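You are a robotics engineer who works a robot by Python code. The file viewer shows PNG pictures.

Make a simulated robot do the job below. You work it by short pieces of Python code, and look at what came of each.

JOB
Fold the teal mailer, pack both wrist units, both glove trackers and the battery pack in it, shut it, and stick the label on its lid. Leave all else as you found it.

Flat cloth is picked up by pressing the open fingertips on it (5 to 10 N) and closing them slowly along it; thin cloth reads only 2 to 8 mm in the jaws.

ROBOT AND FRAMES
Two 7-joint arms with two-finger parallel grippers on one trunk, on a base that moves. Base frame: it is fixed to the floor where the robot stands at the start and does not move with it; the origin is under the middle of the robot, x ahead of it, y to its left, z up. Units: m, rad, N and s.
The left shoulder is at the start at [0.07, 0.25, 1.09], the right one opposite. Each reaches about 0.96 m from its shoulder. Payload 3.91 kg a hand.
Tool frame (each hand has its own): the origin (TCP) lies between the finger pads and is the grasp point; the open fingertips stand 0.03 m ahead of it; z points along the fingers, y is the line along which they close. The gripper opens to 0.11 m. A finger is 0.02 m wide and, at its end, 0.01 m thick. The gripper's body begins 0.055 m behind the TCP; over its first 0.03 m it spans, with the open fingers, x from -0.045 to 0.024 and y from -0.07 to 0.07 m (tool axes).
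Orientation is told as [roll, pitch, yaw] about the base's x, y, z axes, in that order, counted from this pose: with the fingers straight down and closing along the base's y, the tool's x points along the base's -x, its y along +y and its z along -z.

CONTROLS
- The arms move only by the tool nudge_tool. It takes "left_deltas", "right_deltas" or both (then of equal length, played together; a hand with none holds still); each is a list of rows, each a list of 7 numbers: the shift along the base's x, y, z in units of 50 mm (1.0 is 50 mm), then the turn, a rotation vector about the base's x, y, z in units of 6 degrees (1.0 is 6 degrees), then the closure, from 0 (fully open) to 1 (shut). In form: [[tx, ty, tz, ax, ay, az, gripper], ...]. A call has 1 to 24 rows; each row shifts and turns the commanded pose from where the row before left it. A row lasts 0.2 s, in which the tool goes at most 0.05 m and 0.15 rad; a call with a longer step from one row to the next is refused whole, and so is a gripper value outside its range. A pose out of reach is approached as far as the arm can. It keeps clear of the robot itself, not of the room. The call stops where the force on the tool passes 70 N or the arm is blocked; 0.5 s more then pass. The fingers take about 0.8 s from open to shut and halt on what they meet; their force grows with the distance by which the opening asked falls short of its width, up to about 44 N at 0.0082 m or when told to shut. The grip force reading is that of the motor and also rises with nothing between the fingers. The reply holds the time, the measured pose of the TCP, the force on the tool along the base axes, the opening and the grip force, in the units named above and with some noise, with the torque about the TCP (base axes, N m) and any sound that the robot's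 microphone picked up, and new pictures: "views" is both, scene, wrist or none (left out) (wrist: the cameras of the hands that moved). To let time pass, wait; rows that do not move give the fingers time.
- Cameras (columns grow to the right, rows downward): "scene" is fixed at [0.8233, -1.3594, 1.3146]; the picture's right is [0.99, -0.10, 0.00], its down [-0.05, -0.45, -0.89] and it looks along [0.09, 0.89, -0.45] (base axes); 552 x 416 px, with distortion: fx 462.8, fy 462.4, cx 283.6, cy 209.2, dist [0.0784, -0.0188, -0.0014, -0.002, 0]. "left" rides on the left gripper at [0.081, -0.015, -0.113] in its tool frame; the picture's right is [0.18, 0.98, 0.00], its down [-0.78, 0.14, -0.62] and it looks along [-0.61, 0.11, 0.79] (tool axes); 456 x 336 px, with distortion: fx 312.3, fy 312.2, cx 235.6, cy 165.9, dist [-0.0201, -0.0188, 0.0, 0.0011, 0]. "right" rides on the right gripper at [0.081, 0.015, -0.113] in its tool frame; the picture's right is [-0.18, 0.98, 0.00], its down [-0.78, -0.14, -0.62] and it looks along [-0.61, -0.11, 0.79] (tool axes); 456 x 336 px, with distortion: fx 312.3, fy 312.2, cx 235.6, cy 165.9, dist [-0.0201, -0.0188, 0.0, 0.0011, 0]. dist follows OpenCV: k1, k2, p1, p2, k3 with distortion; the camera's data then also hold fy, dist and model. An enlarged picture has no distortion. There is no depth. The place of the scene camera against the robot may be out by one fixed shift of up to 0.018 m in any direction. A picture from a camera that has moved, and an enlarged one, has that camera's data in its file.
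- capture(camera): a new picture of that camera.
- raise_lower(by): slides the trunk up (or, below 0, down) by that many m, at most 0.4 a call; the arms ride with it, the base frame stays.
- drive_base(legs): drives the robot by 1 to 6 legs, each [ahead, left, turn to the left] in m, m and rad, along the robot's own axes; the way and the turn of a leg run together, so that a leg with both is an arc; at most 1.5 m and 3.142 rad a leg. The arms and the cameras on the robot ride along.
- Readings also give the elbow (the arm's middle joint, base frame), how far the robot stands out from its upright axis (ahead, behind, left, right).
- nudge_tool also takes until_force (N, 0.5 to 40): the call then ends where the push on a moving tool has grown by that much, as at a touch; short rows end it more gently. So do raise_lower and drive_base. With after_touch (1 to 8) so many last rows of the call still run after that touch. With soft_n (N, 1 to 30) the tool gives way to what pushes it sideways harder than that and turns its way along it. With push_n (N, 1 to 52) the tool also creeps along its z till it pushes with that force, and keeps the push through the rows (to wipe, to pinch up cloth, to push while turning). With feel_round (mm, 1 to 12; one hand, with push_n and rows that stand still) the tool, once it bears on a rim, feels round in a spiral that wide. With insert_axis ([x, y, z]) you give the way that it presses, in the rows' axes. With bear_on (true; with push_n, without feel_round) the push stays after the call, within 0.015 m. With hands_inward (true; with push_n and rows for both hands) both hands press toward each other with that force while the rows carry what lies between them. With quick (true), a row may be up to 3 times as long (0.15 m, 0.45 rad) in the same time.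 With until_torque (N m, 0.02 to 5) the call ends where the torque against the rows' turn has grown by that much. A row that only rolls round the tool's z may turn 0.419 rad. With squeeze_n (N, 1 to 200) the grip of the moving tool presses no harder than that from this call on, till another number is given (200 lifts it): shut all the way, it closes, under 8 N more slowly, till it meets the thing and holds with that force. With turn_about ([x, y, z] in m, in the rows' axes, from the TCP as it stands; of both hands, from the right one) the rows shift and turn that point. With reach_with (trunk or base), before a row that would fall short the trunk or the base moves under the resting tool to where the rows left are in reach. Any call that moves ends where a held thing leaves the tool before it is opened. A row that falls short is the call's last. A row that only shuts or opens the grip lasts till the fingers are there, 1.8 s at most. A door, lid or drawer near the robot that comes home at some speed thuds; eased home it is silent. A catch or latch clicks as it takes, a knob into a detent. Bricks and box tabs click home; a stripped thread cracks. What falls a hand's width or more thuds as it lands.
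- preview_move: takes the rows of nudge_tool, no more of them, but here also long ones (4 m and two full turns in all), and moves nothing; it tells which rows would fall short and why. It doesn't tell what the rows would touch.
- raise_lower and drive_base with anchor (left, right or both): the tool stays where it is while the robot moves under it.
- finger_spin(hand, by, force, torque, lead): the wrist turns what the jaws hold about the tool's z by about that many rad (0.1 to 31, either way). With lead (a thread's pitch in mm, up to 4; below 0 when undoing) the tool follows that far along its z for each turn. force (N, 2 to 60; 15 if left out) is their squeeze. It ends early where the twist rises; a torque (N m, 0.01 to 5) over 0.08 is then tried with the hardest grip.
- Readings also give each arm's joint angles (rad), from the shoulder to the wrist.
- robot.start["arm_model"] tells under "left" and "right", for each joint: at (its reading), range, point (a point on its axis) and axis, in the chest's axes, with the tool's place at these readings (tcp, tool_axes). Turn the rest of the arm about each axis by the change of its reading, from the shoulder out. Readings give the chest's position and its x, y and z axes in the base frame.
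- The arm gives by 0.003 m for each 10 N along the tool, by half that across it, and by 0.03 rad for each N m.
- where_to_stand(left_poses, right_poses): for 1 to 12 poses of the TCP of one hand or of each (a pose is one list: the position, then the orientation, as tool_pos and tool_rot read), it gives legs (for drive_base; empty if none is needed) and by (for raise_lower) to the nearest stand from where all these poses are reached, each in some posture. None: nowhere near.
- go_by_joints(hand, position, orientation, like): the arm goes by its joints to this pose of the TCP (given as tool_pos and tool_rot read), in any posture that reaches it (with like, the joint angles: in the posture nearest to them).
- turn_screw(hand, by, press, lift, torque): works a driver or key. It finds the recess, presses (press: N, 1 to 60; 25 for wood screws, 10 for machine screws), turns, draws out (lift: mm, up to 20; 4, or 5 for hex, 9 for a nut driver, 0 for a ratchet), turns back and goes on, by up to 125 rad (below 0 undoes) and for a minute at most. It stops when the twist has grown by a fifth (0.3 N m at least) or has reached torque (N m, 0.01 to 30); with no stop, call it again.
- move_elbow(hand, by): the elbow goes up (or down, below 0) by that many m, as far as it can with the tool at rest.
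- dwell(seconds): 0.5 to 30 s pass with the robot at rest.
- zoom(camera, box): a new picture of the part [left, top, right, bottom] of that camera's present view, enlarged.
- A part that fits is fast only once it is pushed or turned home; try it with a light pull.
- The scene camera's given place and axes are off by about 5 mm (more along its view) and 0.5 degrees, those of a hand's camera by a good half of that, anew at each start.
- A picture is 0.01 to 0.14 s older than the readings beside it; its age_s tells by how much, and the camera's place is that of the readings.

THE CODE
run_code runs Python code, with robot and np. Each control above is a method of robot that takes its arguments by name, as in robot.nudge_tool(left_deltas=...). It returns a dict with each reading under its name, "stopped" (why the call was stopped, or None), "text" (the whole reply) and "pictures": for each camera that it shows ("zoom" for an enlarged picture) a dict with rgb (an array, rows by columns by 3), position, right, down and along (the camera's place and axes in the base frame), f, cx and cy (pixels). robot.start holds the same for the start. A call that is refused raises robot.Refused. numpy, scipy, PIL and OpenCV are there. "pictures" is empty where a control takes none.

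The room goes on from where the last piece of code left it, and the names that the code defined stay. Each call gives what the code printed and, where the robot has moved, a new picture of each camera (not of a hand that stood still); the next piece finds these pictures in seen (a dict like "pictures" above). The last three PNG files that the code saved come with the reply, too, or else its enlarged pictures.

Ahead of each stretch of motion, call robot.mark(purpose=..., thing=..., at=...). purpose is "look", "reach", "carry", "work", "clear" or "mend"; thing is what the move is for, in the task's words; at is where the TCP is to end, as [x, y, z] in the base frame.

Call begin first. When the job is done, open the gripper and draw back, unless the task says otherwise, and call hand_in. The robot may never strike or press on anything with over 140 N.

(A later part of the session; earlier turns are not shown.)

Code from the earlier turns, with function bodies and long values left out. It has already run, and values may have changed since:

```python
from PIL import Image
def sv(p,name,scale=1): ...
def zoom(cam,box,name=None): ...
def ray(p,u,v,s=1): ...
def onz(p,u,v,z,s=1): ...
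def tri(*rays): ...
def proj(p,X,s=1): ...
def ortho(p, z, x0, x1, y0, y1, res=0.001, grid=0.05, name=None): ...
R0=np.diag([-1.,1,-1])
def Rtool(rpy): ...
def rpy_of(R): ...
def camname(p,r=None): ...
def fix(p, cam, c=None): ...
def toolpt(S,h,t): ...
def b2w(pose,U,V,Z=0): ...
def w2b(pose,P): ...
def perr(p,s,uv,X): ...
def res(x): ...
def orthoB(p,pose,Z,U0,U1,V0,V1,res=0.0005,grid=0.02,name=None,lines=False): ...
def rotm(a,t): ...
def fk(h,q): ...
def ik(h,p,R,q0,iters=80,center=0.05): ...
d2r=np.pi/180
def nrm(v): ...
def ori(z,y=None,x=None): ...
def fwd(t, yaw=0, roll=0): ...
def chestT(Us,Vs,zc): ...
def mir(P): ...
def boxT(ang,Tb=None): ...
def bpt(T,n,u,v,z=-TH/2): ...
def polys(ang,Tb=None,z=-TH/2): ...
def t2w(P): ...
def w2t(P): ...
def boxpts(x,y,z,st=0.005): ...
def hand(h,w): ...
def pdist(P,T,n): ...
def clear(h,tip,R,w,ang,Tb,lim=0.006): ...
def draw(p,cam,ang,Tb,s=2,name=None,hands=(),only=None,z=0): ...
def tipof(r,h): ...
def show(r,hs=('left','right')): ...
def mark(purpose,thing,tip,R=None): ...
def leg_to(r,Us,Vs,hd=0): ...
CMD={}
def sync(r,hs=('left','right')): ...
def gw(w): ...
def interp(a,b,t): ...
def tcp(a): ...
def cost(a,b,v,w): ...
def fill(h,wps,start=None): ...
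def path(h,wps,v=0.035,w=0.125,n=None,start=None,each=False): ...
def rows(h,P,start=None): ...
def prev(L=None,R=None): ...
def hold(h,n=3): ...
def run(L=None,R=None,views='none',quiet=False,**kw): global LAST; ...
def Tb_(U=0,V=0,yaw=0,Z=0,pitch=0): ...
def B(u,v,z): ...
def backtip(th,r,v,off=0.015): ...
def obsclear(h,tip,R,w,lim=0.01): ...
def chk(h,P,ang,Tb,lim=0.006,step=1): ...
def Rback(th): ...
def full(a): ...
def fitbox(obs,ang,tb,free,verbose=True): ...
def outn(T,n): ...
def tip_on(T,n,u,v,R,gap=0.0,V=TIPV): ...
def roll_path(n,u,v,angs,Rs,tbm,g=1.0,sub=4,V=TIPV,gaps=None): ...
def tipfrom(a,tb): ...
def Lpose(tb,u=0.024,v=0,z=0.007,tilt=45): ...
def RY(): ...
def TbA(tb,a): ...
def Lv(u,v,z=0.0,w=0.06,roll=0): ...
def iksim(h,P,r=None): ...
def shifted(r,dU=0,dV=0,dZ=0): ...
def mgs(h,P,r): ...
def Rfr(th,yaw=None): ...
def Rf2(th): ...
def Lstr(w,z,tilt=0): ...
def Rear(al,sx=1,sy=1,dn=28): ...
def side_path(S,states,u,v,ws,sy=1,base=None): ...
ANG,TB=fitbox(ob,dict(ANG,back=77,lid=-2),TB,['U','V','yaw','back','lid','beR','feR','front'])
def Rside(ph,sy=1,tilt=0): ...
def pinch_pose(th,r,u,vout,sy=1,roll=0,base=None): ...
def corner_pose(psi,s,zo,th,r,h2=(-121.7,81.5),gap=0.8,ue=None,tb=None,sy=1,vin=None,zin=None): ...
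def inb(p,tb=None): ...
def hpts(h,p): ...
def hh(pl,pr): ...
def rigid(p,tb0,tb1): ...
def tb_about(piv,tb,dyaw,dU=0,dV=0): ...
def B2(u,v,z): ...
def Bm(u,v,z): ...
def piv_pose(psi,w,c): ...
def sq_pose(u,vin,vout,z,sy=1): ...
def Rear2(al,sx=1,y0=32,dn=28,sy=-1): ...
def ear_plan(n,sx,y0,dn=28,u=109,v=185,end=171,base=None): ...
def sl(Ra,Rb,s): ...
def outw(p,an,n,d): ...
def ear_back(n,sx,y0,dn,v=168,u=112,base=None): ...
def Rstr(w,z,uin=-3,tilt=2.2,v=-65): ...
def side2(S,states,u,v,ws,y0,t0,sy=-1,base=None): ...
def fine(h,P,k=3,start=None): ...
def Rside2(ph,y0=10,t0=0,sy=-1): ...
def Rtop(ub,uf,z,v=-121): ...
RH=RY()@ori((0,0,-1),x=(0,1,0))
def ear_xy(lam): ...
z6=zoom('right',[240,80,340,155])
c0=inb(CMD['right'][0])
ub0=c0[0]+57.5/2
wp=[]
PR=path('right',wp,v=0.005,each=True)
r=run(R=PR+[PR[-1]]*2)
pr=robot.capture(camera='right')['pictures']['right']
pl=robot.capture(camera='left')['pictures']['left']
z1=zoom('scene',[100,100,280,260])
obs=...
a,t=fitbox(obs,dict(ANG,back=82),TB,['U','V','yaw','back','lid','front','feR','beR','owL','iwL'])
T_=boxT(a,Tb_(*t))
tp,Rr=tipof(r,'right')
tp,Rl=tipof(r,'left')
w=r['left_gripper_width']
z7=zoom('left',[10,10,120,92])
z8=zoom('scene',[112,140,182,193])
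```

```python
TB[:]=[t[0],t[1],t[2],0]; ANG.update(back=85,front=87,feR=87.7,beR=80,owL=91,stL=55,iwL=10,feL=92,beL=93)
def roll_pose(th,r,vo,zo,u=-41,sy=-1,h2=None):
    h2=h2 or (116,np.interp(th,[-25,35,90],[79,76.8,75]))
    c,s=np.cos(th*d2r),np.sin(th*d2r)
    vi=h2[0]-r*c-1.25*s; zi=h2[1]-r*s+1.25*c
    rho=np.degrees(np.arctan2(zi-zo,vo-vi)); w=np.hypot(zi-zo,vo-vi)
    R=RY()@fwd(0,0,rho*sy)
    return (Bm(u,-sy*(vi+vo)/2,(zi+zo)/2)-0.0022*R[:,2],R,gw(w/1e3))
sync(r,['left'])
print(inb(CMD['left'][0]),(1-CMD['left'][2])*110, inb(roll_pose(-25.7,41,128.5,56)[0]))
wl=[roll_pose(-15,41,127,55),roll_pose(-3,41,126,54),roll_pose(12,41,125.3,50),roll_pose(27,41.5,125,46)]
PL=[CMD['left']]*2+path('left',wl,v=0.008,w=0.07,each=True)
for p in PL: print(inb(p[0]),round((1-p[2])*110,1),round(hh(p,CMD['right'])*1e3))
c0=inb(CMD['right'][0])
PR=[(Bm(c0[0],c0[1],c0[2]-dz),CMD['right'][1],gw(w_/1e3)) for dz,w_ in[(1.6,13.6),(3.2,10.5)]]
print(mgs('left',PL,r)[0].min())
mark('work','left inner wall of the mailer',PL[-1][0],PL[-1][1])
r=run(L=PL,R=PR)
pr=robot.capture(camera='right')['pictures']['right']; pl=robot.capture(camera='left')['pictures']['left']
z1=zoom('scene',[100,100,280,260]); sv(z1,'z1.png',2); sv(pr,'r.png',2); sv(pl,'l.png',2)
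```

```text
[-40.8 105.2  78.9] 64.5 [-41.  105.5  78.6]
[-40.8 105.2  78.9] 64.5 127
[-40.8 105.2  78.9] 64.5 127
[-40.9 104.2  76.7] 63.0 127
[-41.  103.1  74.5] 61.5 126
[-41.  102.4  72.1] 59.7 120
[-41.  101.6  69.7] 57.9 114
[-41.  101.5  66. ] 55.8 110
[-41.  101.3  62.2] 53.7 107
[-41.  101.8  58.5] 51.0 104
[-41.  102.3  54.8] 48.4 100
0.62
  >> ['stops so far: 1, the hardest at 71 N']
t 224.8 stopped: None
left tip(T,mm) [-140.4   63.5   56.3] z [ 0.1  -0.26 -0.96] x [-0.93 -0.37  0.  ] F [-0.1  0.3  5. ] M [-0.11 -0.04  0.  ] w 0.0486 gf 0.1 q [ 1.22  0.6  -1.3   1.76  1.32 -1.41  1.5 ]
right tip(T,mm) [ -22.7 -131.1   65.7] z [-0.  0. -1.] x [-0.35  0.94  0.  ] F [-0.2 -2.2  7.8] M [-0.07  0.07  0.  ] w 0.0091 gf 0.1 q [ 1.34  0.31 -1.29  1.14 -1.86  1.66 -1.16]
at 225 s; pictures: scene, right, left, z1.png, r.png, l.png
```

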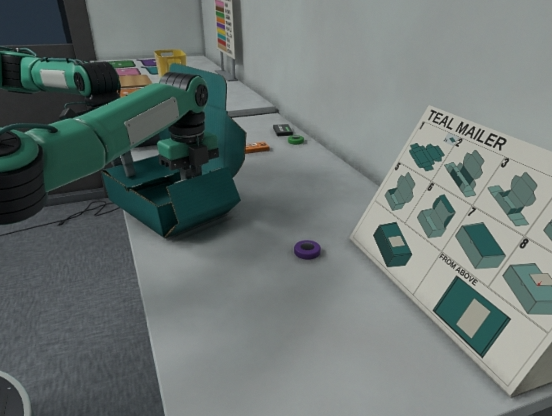

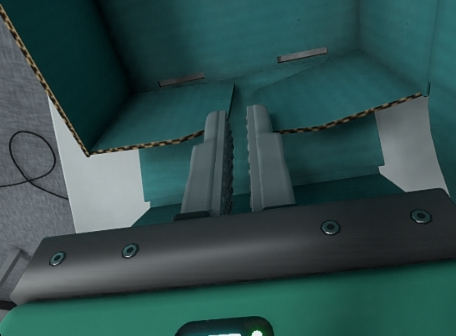

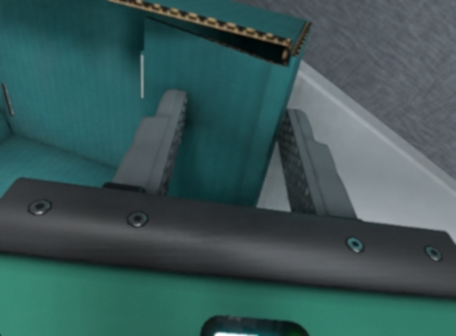

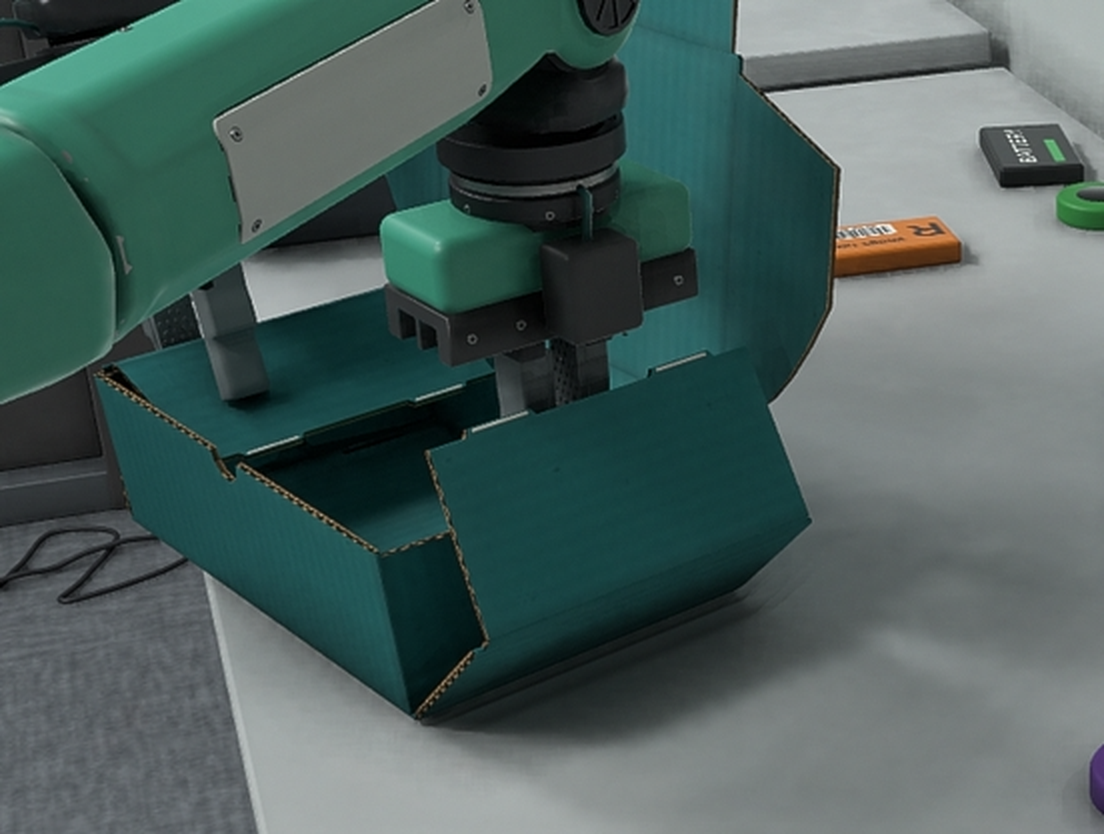

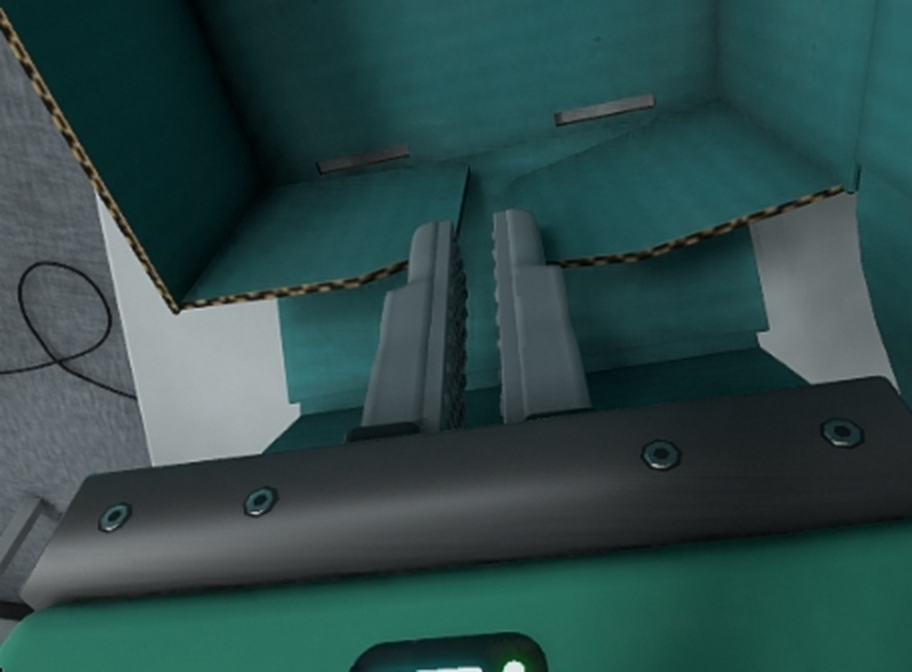

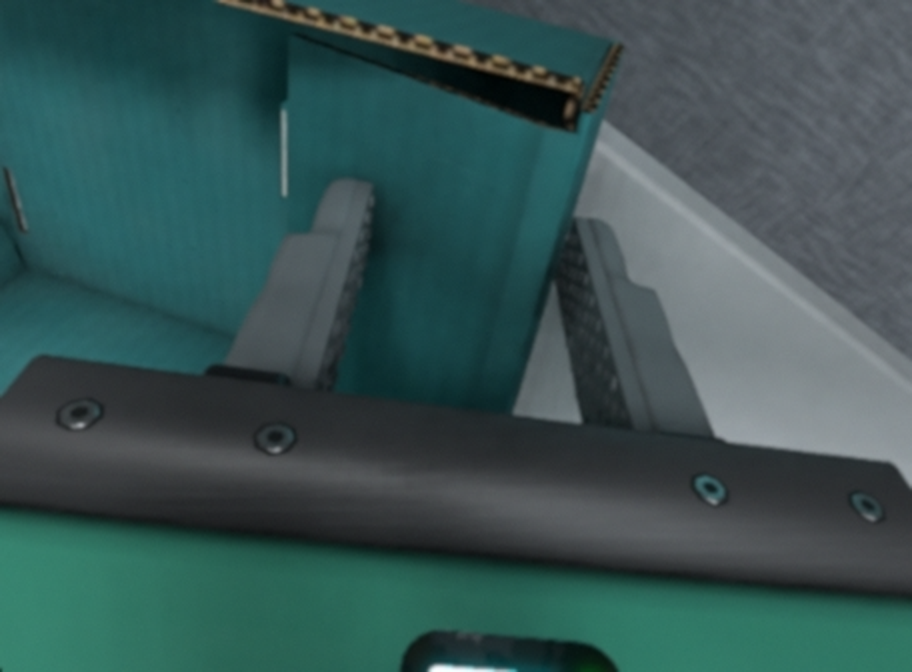

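```python
h2=(116,75)
wl=[roll_pose(42,42,125,40,h2=h2),roll_pose(56,43,125,35,h2=h2),roll_pose(68,44,124.8,31.5,h2=h2),roll_pose(78,46,124.6,29,h2=h2)]
PL=path('left',wl,v=0.006,w=0.07,each=True)
for p in PL: print(inb(p[0]),round((1-p[2])*110,1))
mark('work','left inner wall of the mailer',PL[-1][0],PL[-1][1])
r=run(L=PL+[PL[-1]],squeeze_n=25)
pl=robot.capture(camera='left')['pictures']['left']
z1=zoom('scene',[100,130,220,230]); sv(z1,'z1.png',2); sv(pl,'l.png',2)
```

```text
[-41.  103.6  50.4] 45.1
[-41.  104.9  46.1] 41.8
[-41.  106.6  42.9] 38.1
[-41.  108.3  39.7] 34.5
[-41.  111.8  35.3] 26.6
[-41.  115.   31.8] 19.4
  >> ['stops so far: 1, the hardest at 71 N']
t 226.5 stopped: None
left tip(T,mm) [-145.4   76.1   32.3] z [ 0.02 -0.06 -1.  ] x [-0.93 -0.37  0.  ] F [ 1.4 -2.5  1.2] M [-0.05 -0.05  0.  ] w 0.0199 gf 1.1 q [ 1.25  0.53 -1.37  1.68  1.31 -1.57  1.52]
right tip(T,mm) [ -22.  -130.8   65.5] z [-0.    0.01 -1.  ] x [-0.35  0.94  0.01] F [ 0.5 -1.   6.7] M [-0.04  0.   -0.05] w 0.0091 gf 0.0 q [ 1.33  0.31 -1.29  1.15 -1.86  1.66 -1.16]
at 227 s; pictures: scene, left, z1.png, l.png
```

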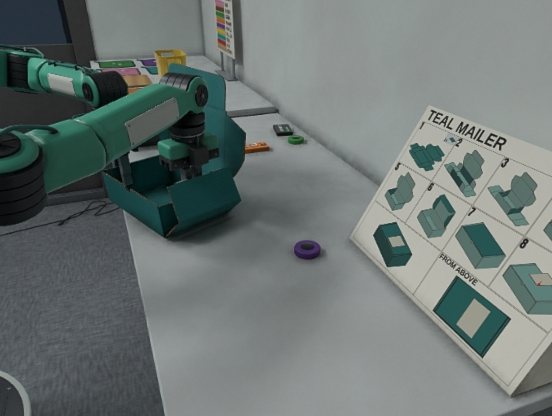

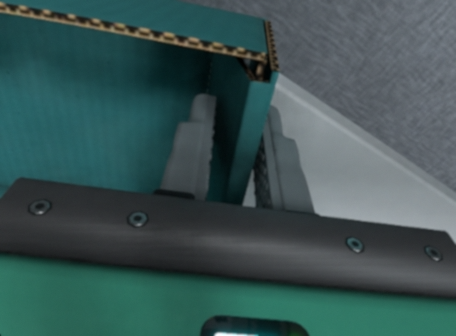

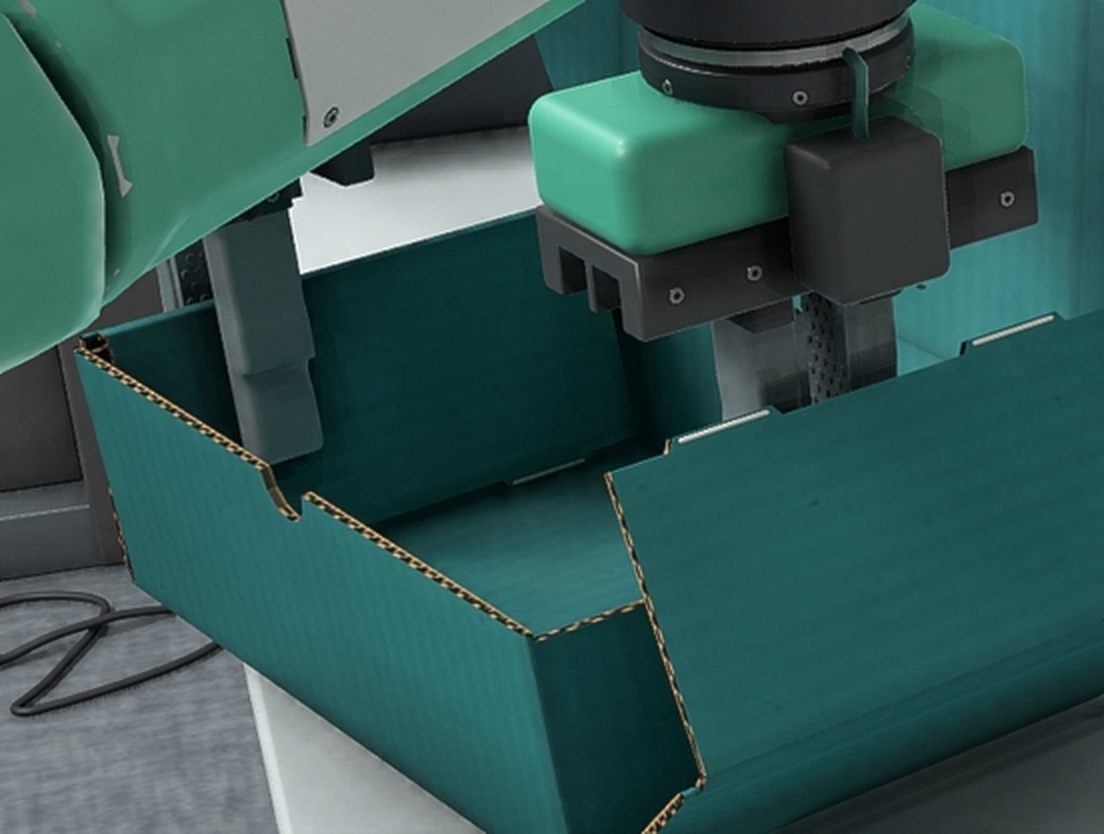

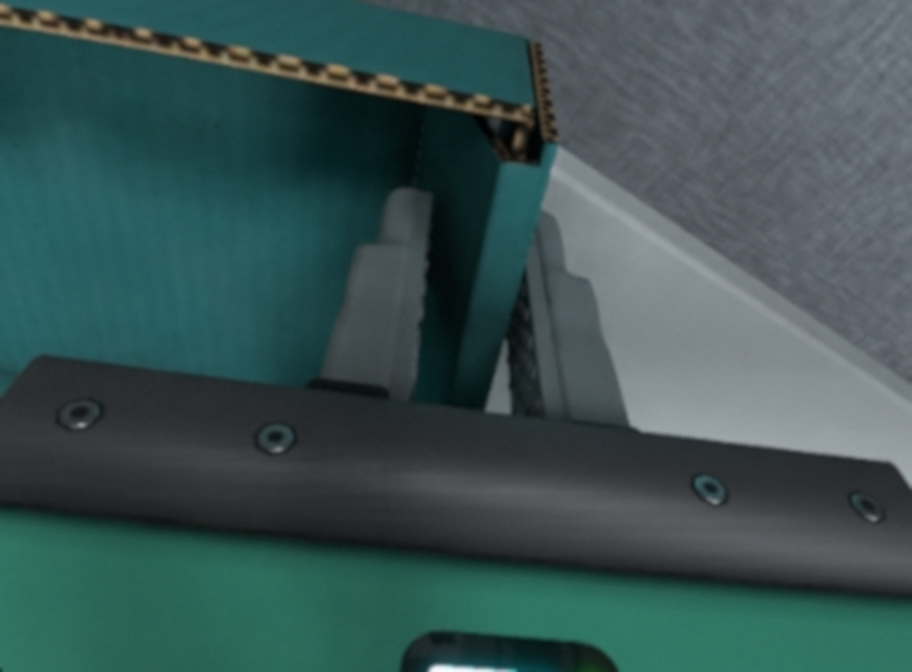

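```python
Rv=RY()@R0
PL=[(Bm(-41,116.8,30.5),sl(CMD['left'][1],Rv,0.4),gw(0.0158)),(Bm(-41,118.4,29),sl(CMD['left'][1],Rv,0.8),gw(0.0122)),(Bm(-41,119.5,27.5),Rv,gw(0.009)),(Bm(-41,119.5,26.5),Rv,gw(0.005))]
mark('work','left inner wall of the mailer',PL[-1][0],PL[-1][1])
r=run(L=PL+[PL[-1]]*3)
print(r['text'])
pl=robot.capture(camera='left')['pictures']['left']
z1=zoom('scene',[100,130,220,230]); sv(z1,'z1.png',2); sv(pl,'l.png',2)
```

```text
>> ['stops so far: 1, the hardest at 71 N']
t 228.0 stopped: None
left tip(T,mm) [-146.    77.7   32.1] z [ 0.01 -0.02 -1.  ] x [-0.93 -0.37  0.  ] F [ 1.7 -4.2 13.7] M [-0.58 -0.14  0.11] w 0.0156 gf 23.9 q [ 1.26  0.51 -1.38  1.66  1.31 -1.6   1.52]
right tip(T,mm) [ -22.5 -130.6   65.4] z [-0.    0.01 -1.  ] x [-0.35  0.94  0.01] F [1.6 1.5 5.7] M [ 0.   -0.03 -0.01] w 0.0096 gf 0.0 q [ 1.33  0.31 -1.29  1.15 -1.86  1.65 -1.16]
left meanF [ 1.96 -4.39 13.06]
right meanF [1.84 1.5  6.02]
time: 228.0
left_tool_pos: [0.5469, -0.3025, 0.8632]
left_tool_rot: [-0.024, 0.004, 0.659]
left_ft_force: [2.8, -3.6, 13.7]
left_mean force: [3.1, -3.68, 13.06]
left_wrist_torque: [-0.52, -0.3, 0.11]
left_gripper_width: 0.0156
left_gripper_force: 23.9
left_joint angles: [1.264, 0.513, -1.384, 1.662, 1.311, -1.599, 1.517]
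left_elbow: [0.2838, -0.0295, 1.0431]
right_tool_pos: [0.7236, -0.4695, 0.8965]
right_tool_rot: [0.002, 0.01, -0.934]
right_ft_force: [1.1, 1.9, 5.7]
right_mean force: [1.35, 1.95, 6.02]
right_wrist_torque: [0.01, -0.03, -0.01]
right_gripper_width: 0.0096
right_gripper_force: 0.0
right_joint angles: [1.332, 0.314, -1.286, 1.147, -1.859, 1.653, -1.159]
right_elbow: [0.5214, -0.7834, 1.0613]
left joints allow a turn about the tool's z of: [4.538, -1.571]
trunk travel left (down, up): [-0.583, 0.357]
robot x, y, heading: [-0.0016, -0.5544, 0.262]
stands out: [0.785, 0.29, 0.505, 0.439]
chest position: [0.0007, -0.5534, 1.1448]
chest axes: [[0.9663, 0.2576, -0.0034], [-0.2576, 0.9663, 0.0002], [0.0033, 0.0007, 1.0]]
stops so far: 1, the hardest at 71 N
at 228 s; pictures: scene, left, z1.png, l.png
```

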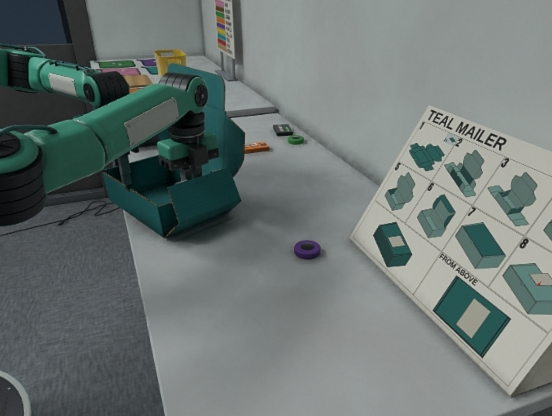

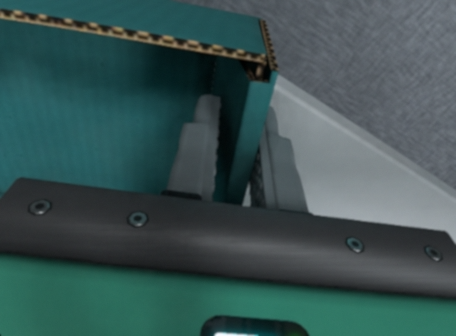

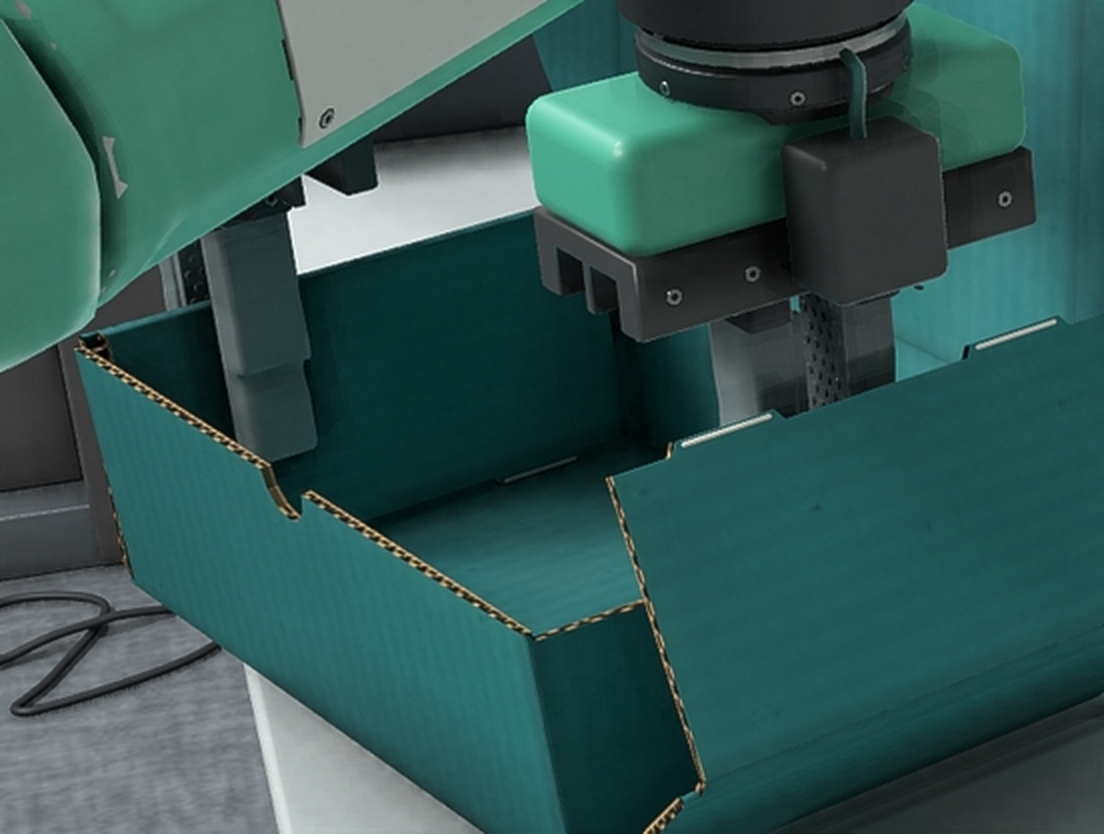

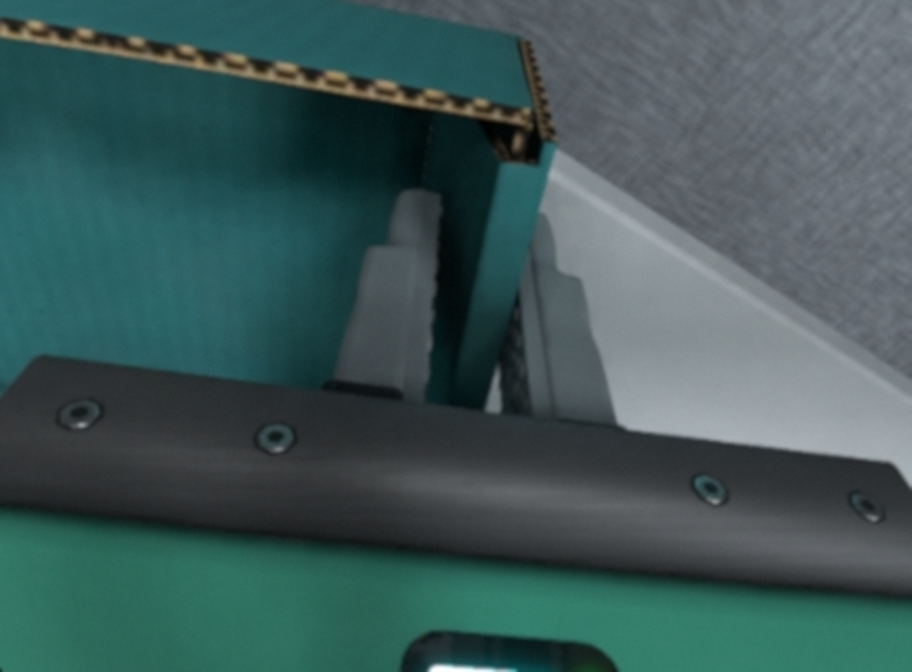

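```python
print(inb(tipof(r,'left')[0]))
def Lp(z,rho,w,v=119): return (Bm(-41,v,z),RY()@fwd(0,0,-rho),gw(w/1e3))
PL=[Lp(30,0,5,118.5),Lp(32,2,4,118),Lp(32.5,5,2,118),Lp(33,8,0,118)]
mark('work','left inner wall of the mailer',PL[-1][0],PL[-1][1])
r=run(L=PL+[PL[-1]]*3,squeeze_n=200)
pl=robot.capture(camera='left')['pictures']['left']
z1=zoom('scene',[100,130,220,230]); sv(z1,'z1.png',2); sv(pl,'l.png',2)
```

```text
[-39.5 117.8  32.1]
  >> ['stops so far: 1, the hardest at 71 N']
t 229.5 stopped: None
left tip(T,mm) [-148.   79.   35.] z [ 0.03 -0.07 -1.  ] x [-0.93 -0.37  0.  ] F [ 3.4 -3.6  3.4] M [ 1.54  0.77 -0.01] w 0.0107 gf 43.8 q [ 1.26  0.55 -1.38  1.7   1.31 -1.55  1.52]
right tip(T,mm) [ -22.7 -130.3   65.9] z [-0.    0.01 -1.  ] x [-0.35  0.94  0.01] F [-1.2  1.6  8.1] M [0.03 0.01 0.02] w 0.01 gf 0.0 q [ 1.33  0.31 -1.28  1.15 -1.86  1.66 -1.16]
left meanF [ 2.94 -3.55  1.59]
right meanF [-1.14  0.97  7.41]
at 230 s; pictures: scene, left, z1.png, l.png
```

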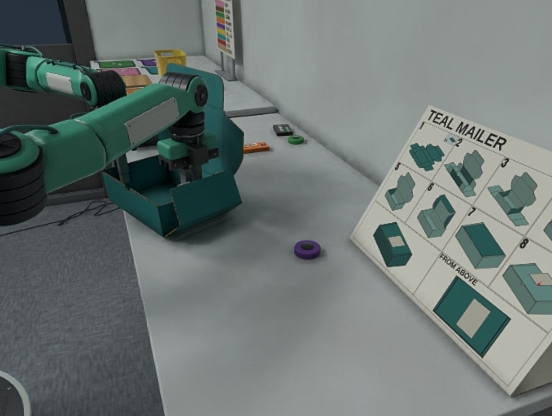

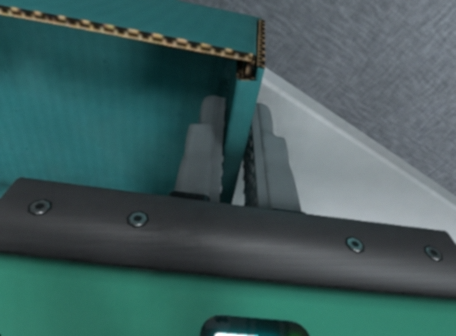

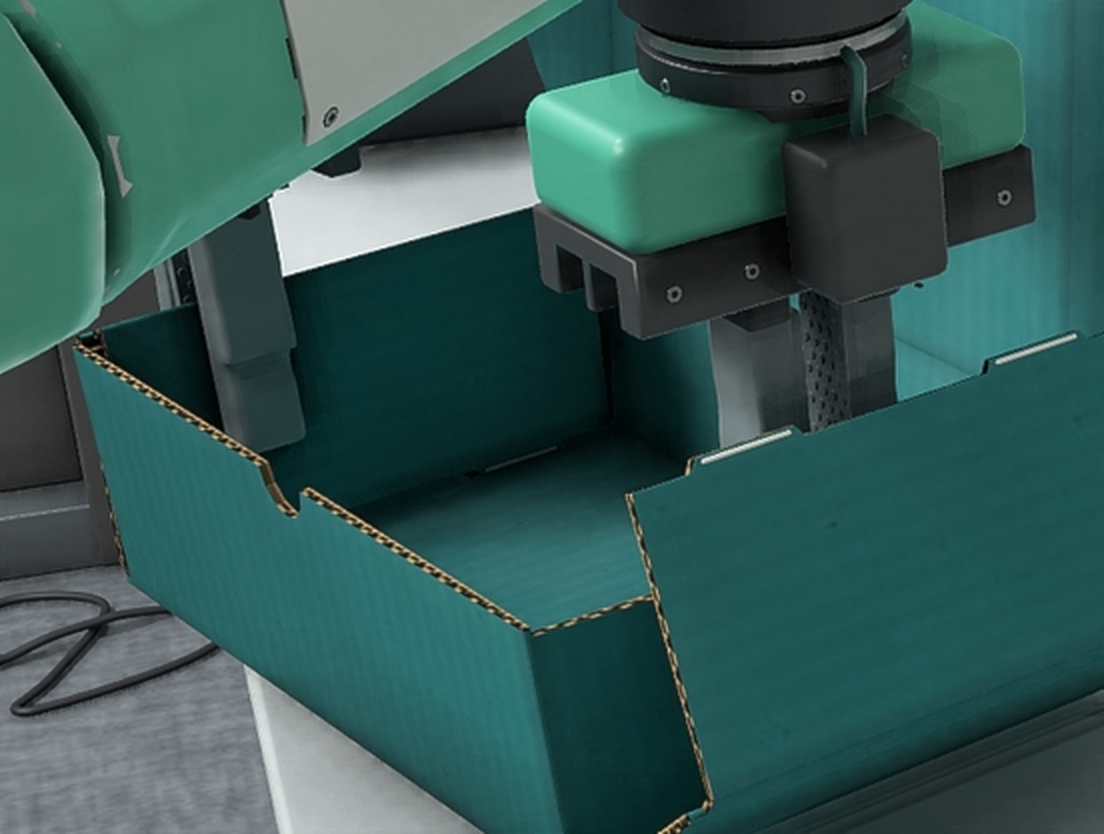

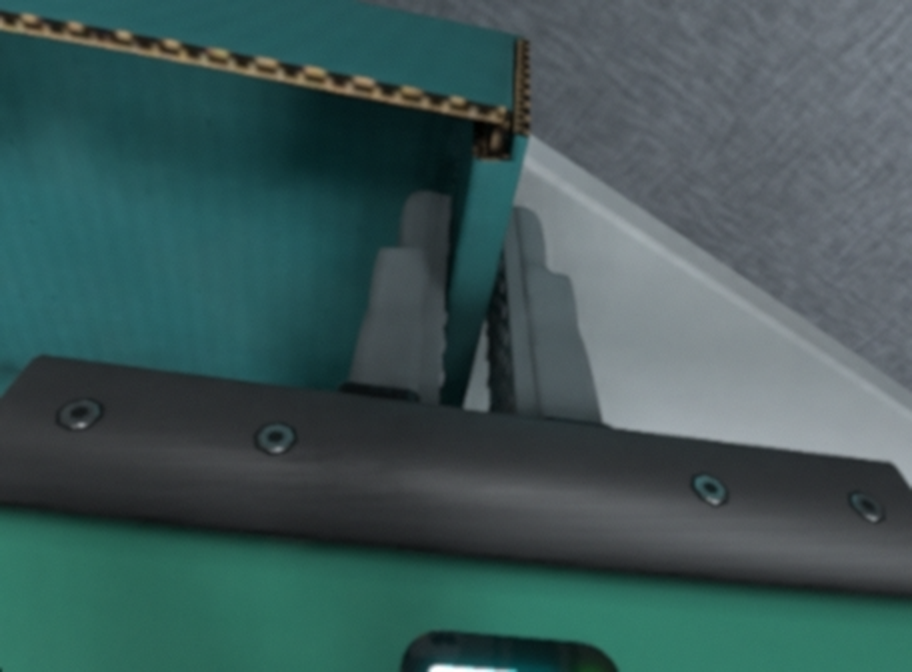

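```python
PL=[Lp(33,4,0,118.5),Lp(32.5,1,0,119),Lp(31.5,-1.5,0,119.3),Lp(30.5,-2.5,0,119.3)]
r=run(L=PL+[PL[-1]]*3)
print([l for l in r['text'].split('\n') if 'sound' in l.lower() or 'click' in l.lower()])
pl=robot.capture(camera='left')['pictures']['left']
z1=zoom('scene',[130,160,180,198]); sv(z1,'z1.png',2); sv(pl,'l.png',2)
```

```text
>> ['stops so far: 1, the hardest at 71 N']
t 231.0 stopped: None
left tip(T,mm) [-146.3   80.9   32.6] z [-0.01  0.02 -1.  ] x [-0.93 -0.37  0.  ] F [-2.3  1.4  6.1] M [-0.61 -0.85  0.02] w 0.0084 gf 44.5 q [ 1.28  0.5  -1.41  1.65  1.32 -1.63  1.52]
right tip(T,mm) [ -23.2 -129.6   64.8] z [-0.    0.01 -1.  ] x [-0.35  0.94  0.01] F [-0.2  0.6  5.1] M [0.   0.01 0.04] w 0.01 gf 0.5 q [ 1.33  0.31 -1.29  1.15 -1.86  1.66 -1.16]
left meanF [-1.12  2.44  7.05]
right meanF [-0.17  0.11  5.75]
[]
at 231 s; pictures: scene, left, z1.png, l.png
```

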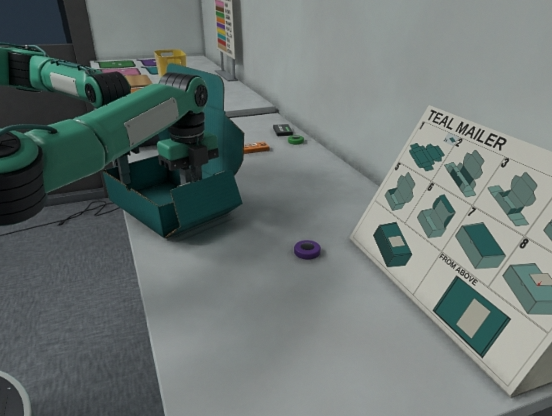

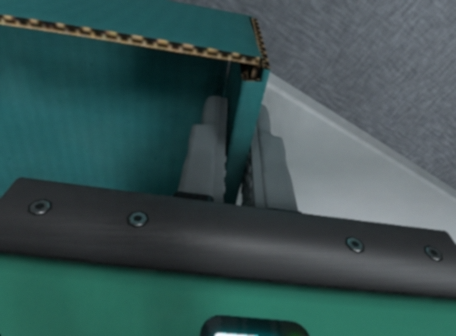

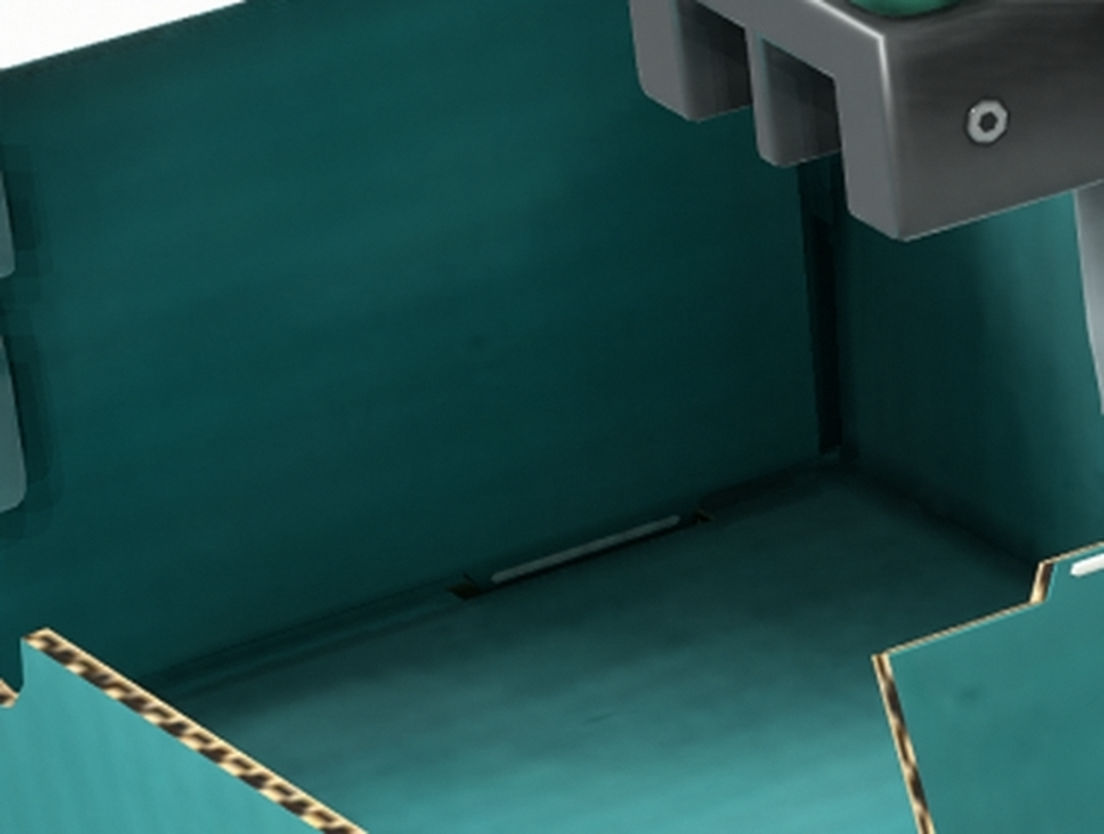

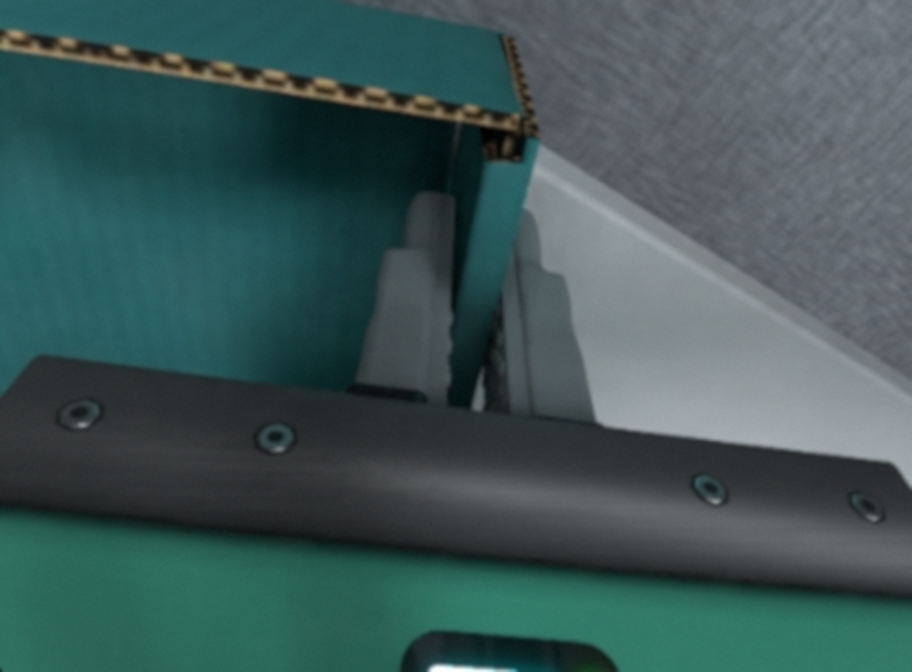

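```python
print(r['text'].split('\n')[-4:])
za=zoom('left',[205,35,285,95]); sv(za,'za.png',2)
zb=zoom('scene',[146,176,172,196]); im=np.clip(zb['rgb'].astype(float)*2.2,0,255).astype(np.uint8); Image.fromarray(im).resize((1104,832),Image.LANCZOS).save('zb.png')
zc=zoom('scene',[104,166,130,186]); im=np.clip(zc['rgb'].astype(float)*1.6,0,255).astype(np.uint8); Image.fromarray(im).resize((1104,832),Image.LANCZOS).save('zc.png')
```

```text
['stands out: [0.785, 0.29, 0.5, 0.438]', 'chest position: [-0.0006, -0.5526, 1.1464]', 'chest axes: [[0.9662, 0.2576, -0.0034], [-0.2576, 0.9663, -0.0006], [0.0032, 0.0015, 1.0]]', 'stops so far: 1, the hardest at 71 N']
at 231 s; pictures: za.png, zb.png, zc.png
```

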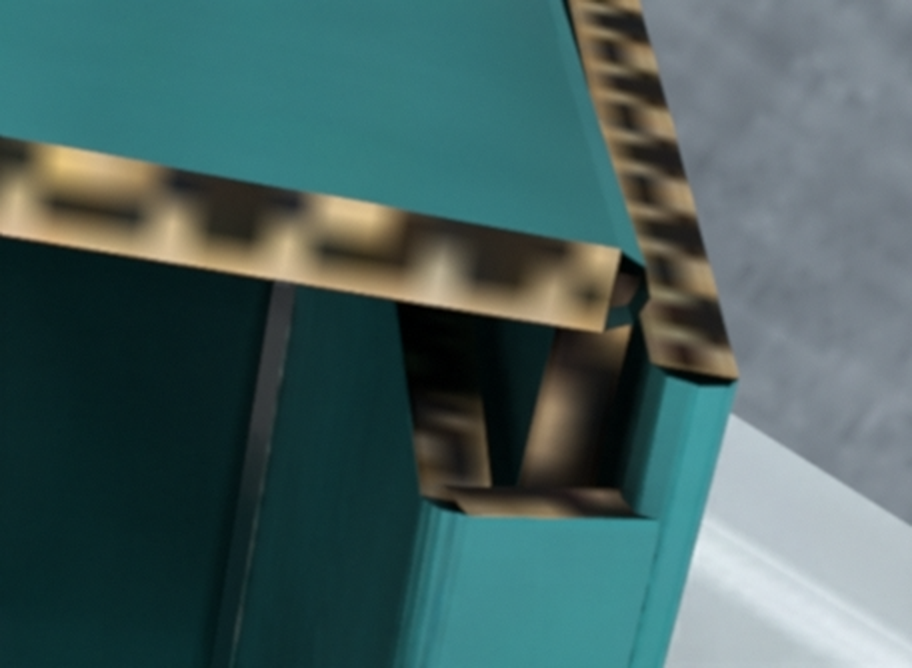

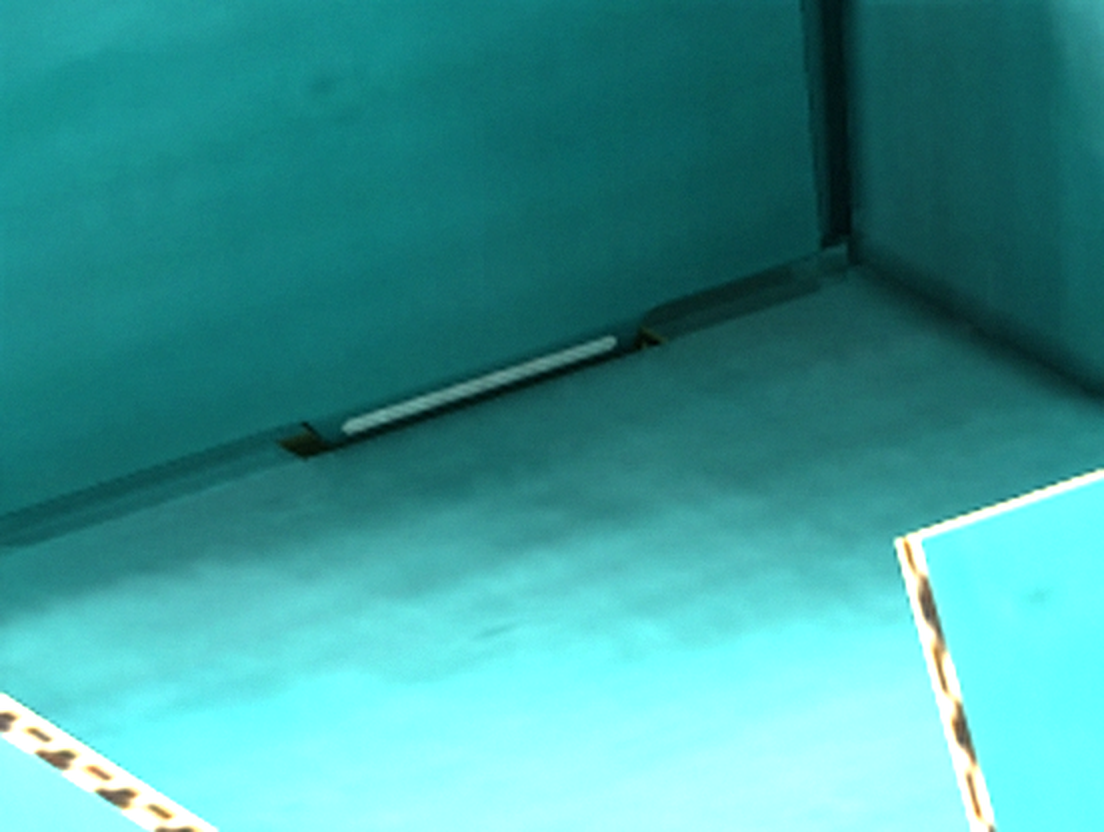

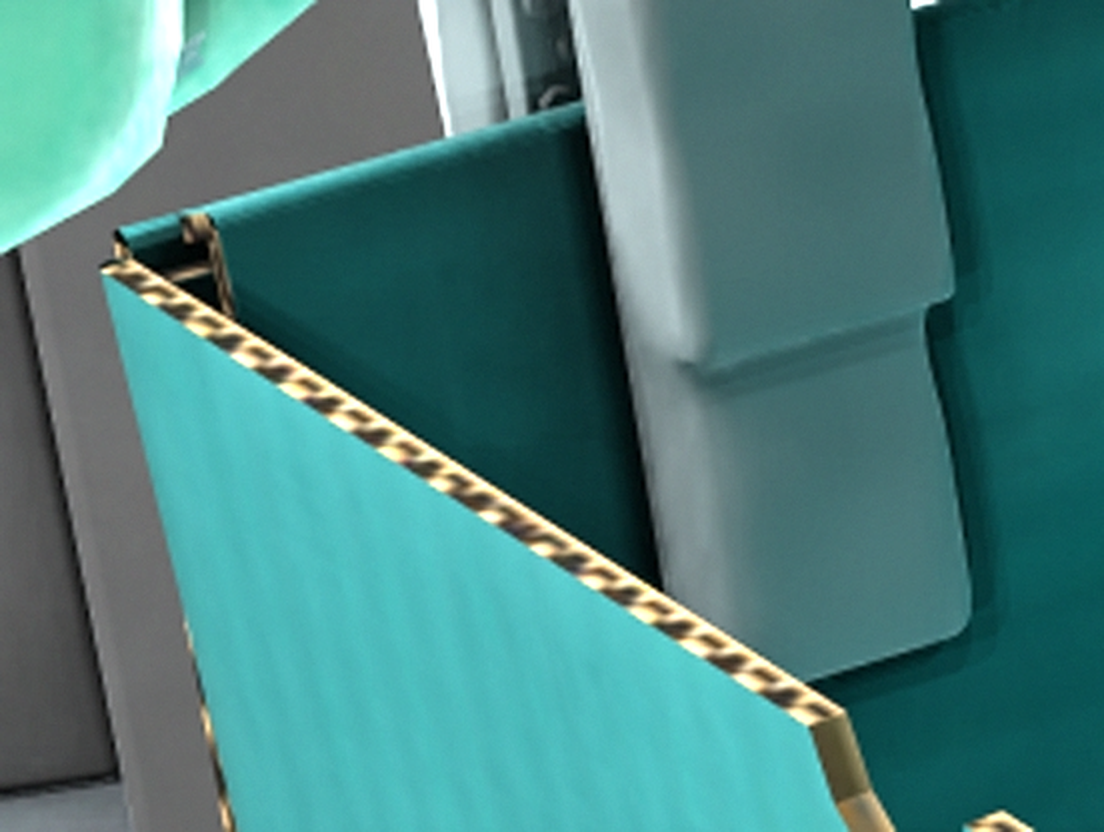

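```python
PL=[Lp(z_,-1,0,119.3) for z_ in(30,27,23,19,15,12,10)]
r=run(L=PL+[PL[-1]]*2,squeeze_n=17)
zb=zoom('scene',[146,176,172,196]); im=np.clip(zb['rgb'].astype(float)*2.2,0,255).astype(np.uint8); Image.fromarray(im).resize((1104,832),Image.LANCZOS).save('zb.png')
za=zoom('left',[195,35,295,110]); sv(za,'za.png',2)
```

```text
>> ['heard: click, click', 'stops so far: 1, the hardest at 71 N']
t 232.9 stopped: None
left tip(T,mm) [-146.1   79.4   25.1] z [-0.    0.01 -1.  ] x [-0.93 -0.37 -0.  ] F [-1.7  3.1 30.5] M [-0.02  0.02 -0.02] w 0.009 gf 17.2 q [ 1.26  0.5  -1.41  1.64  1.3  -1.61  1.52]
right tip(T,mm) [ -23.7 -130.    64.6] z [-0.    0.01 -1.  ] x [-0.35  0.94  0.01] F [1.2 0.7 4.9] M [ 0.   -0.03  0.  ] w 0.0099 gf 0.0 q [ 1.33  0.31 -1.29  1.14 -1.86  1.65 -1.16]
heard click, click
left meanF [-1.27  3.78 30.85]
right meanF [1.67 0.72 3.86]
at 233 s; pictures: scene, left, zb.png, za.png
```

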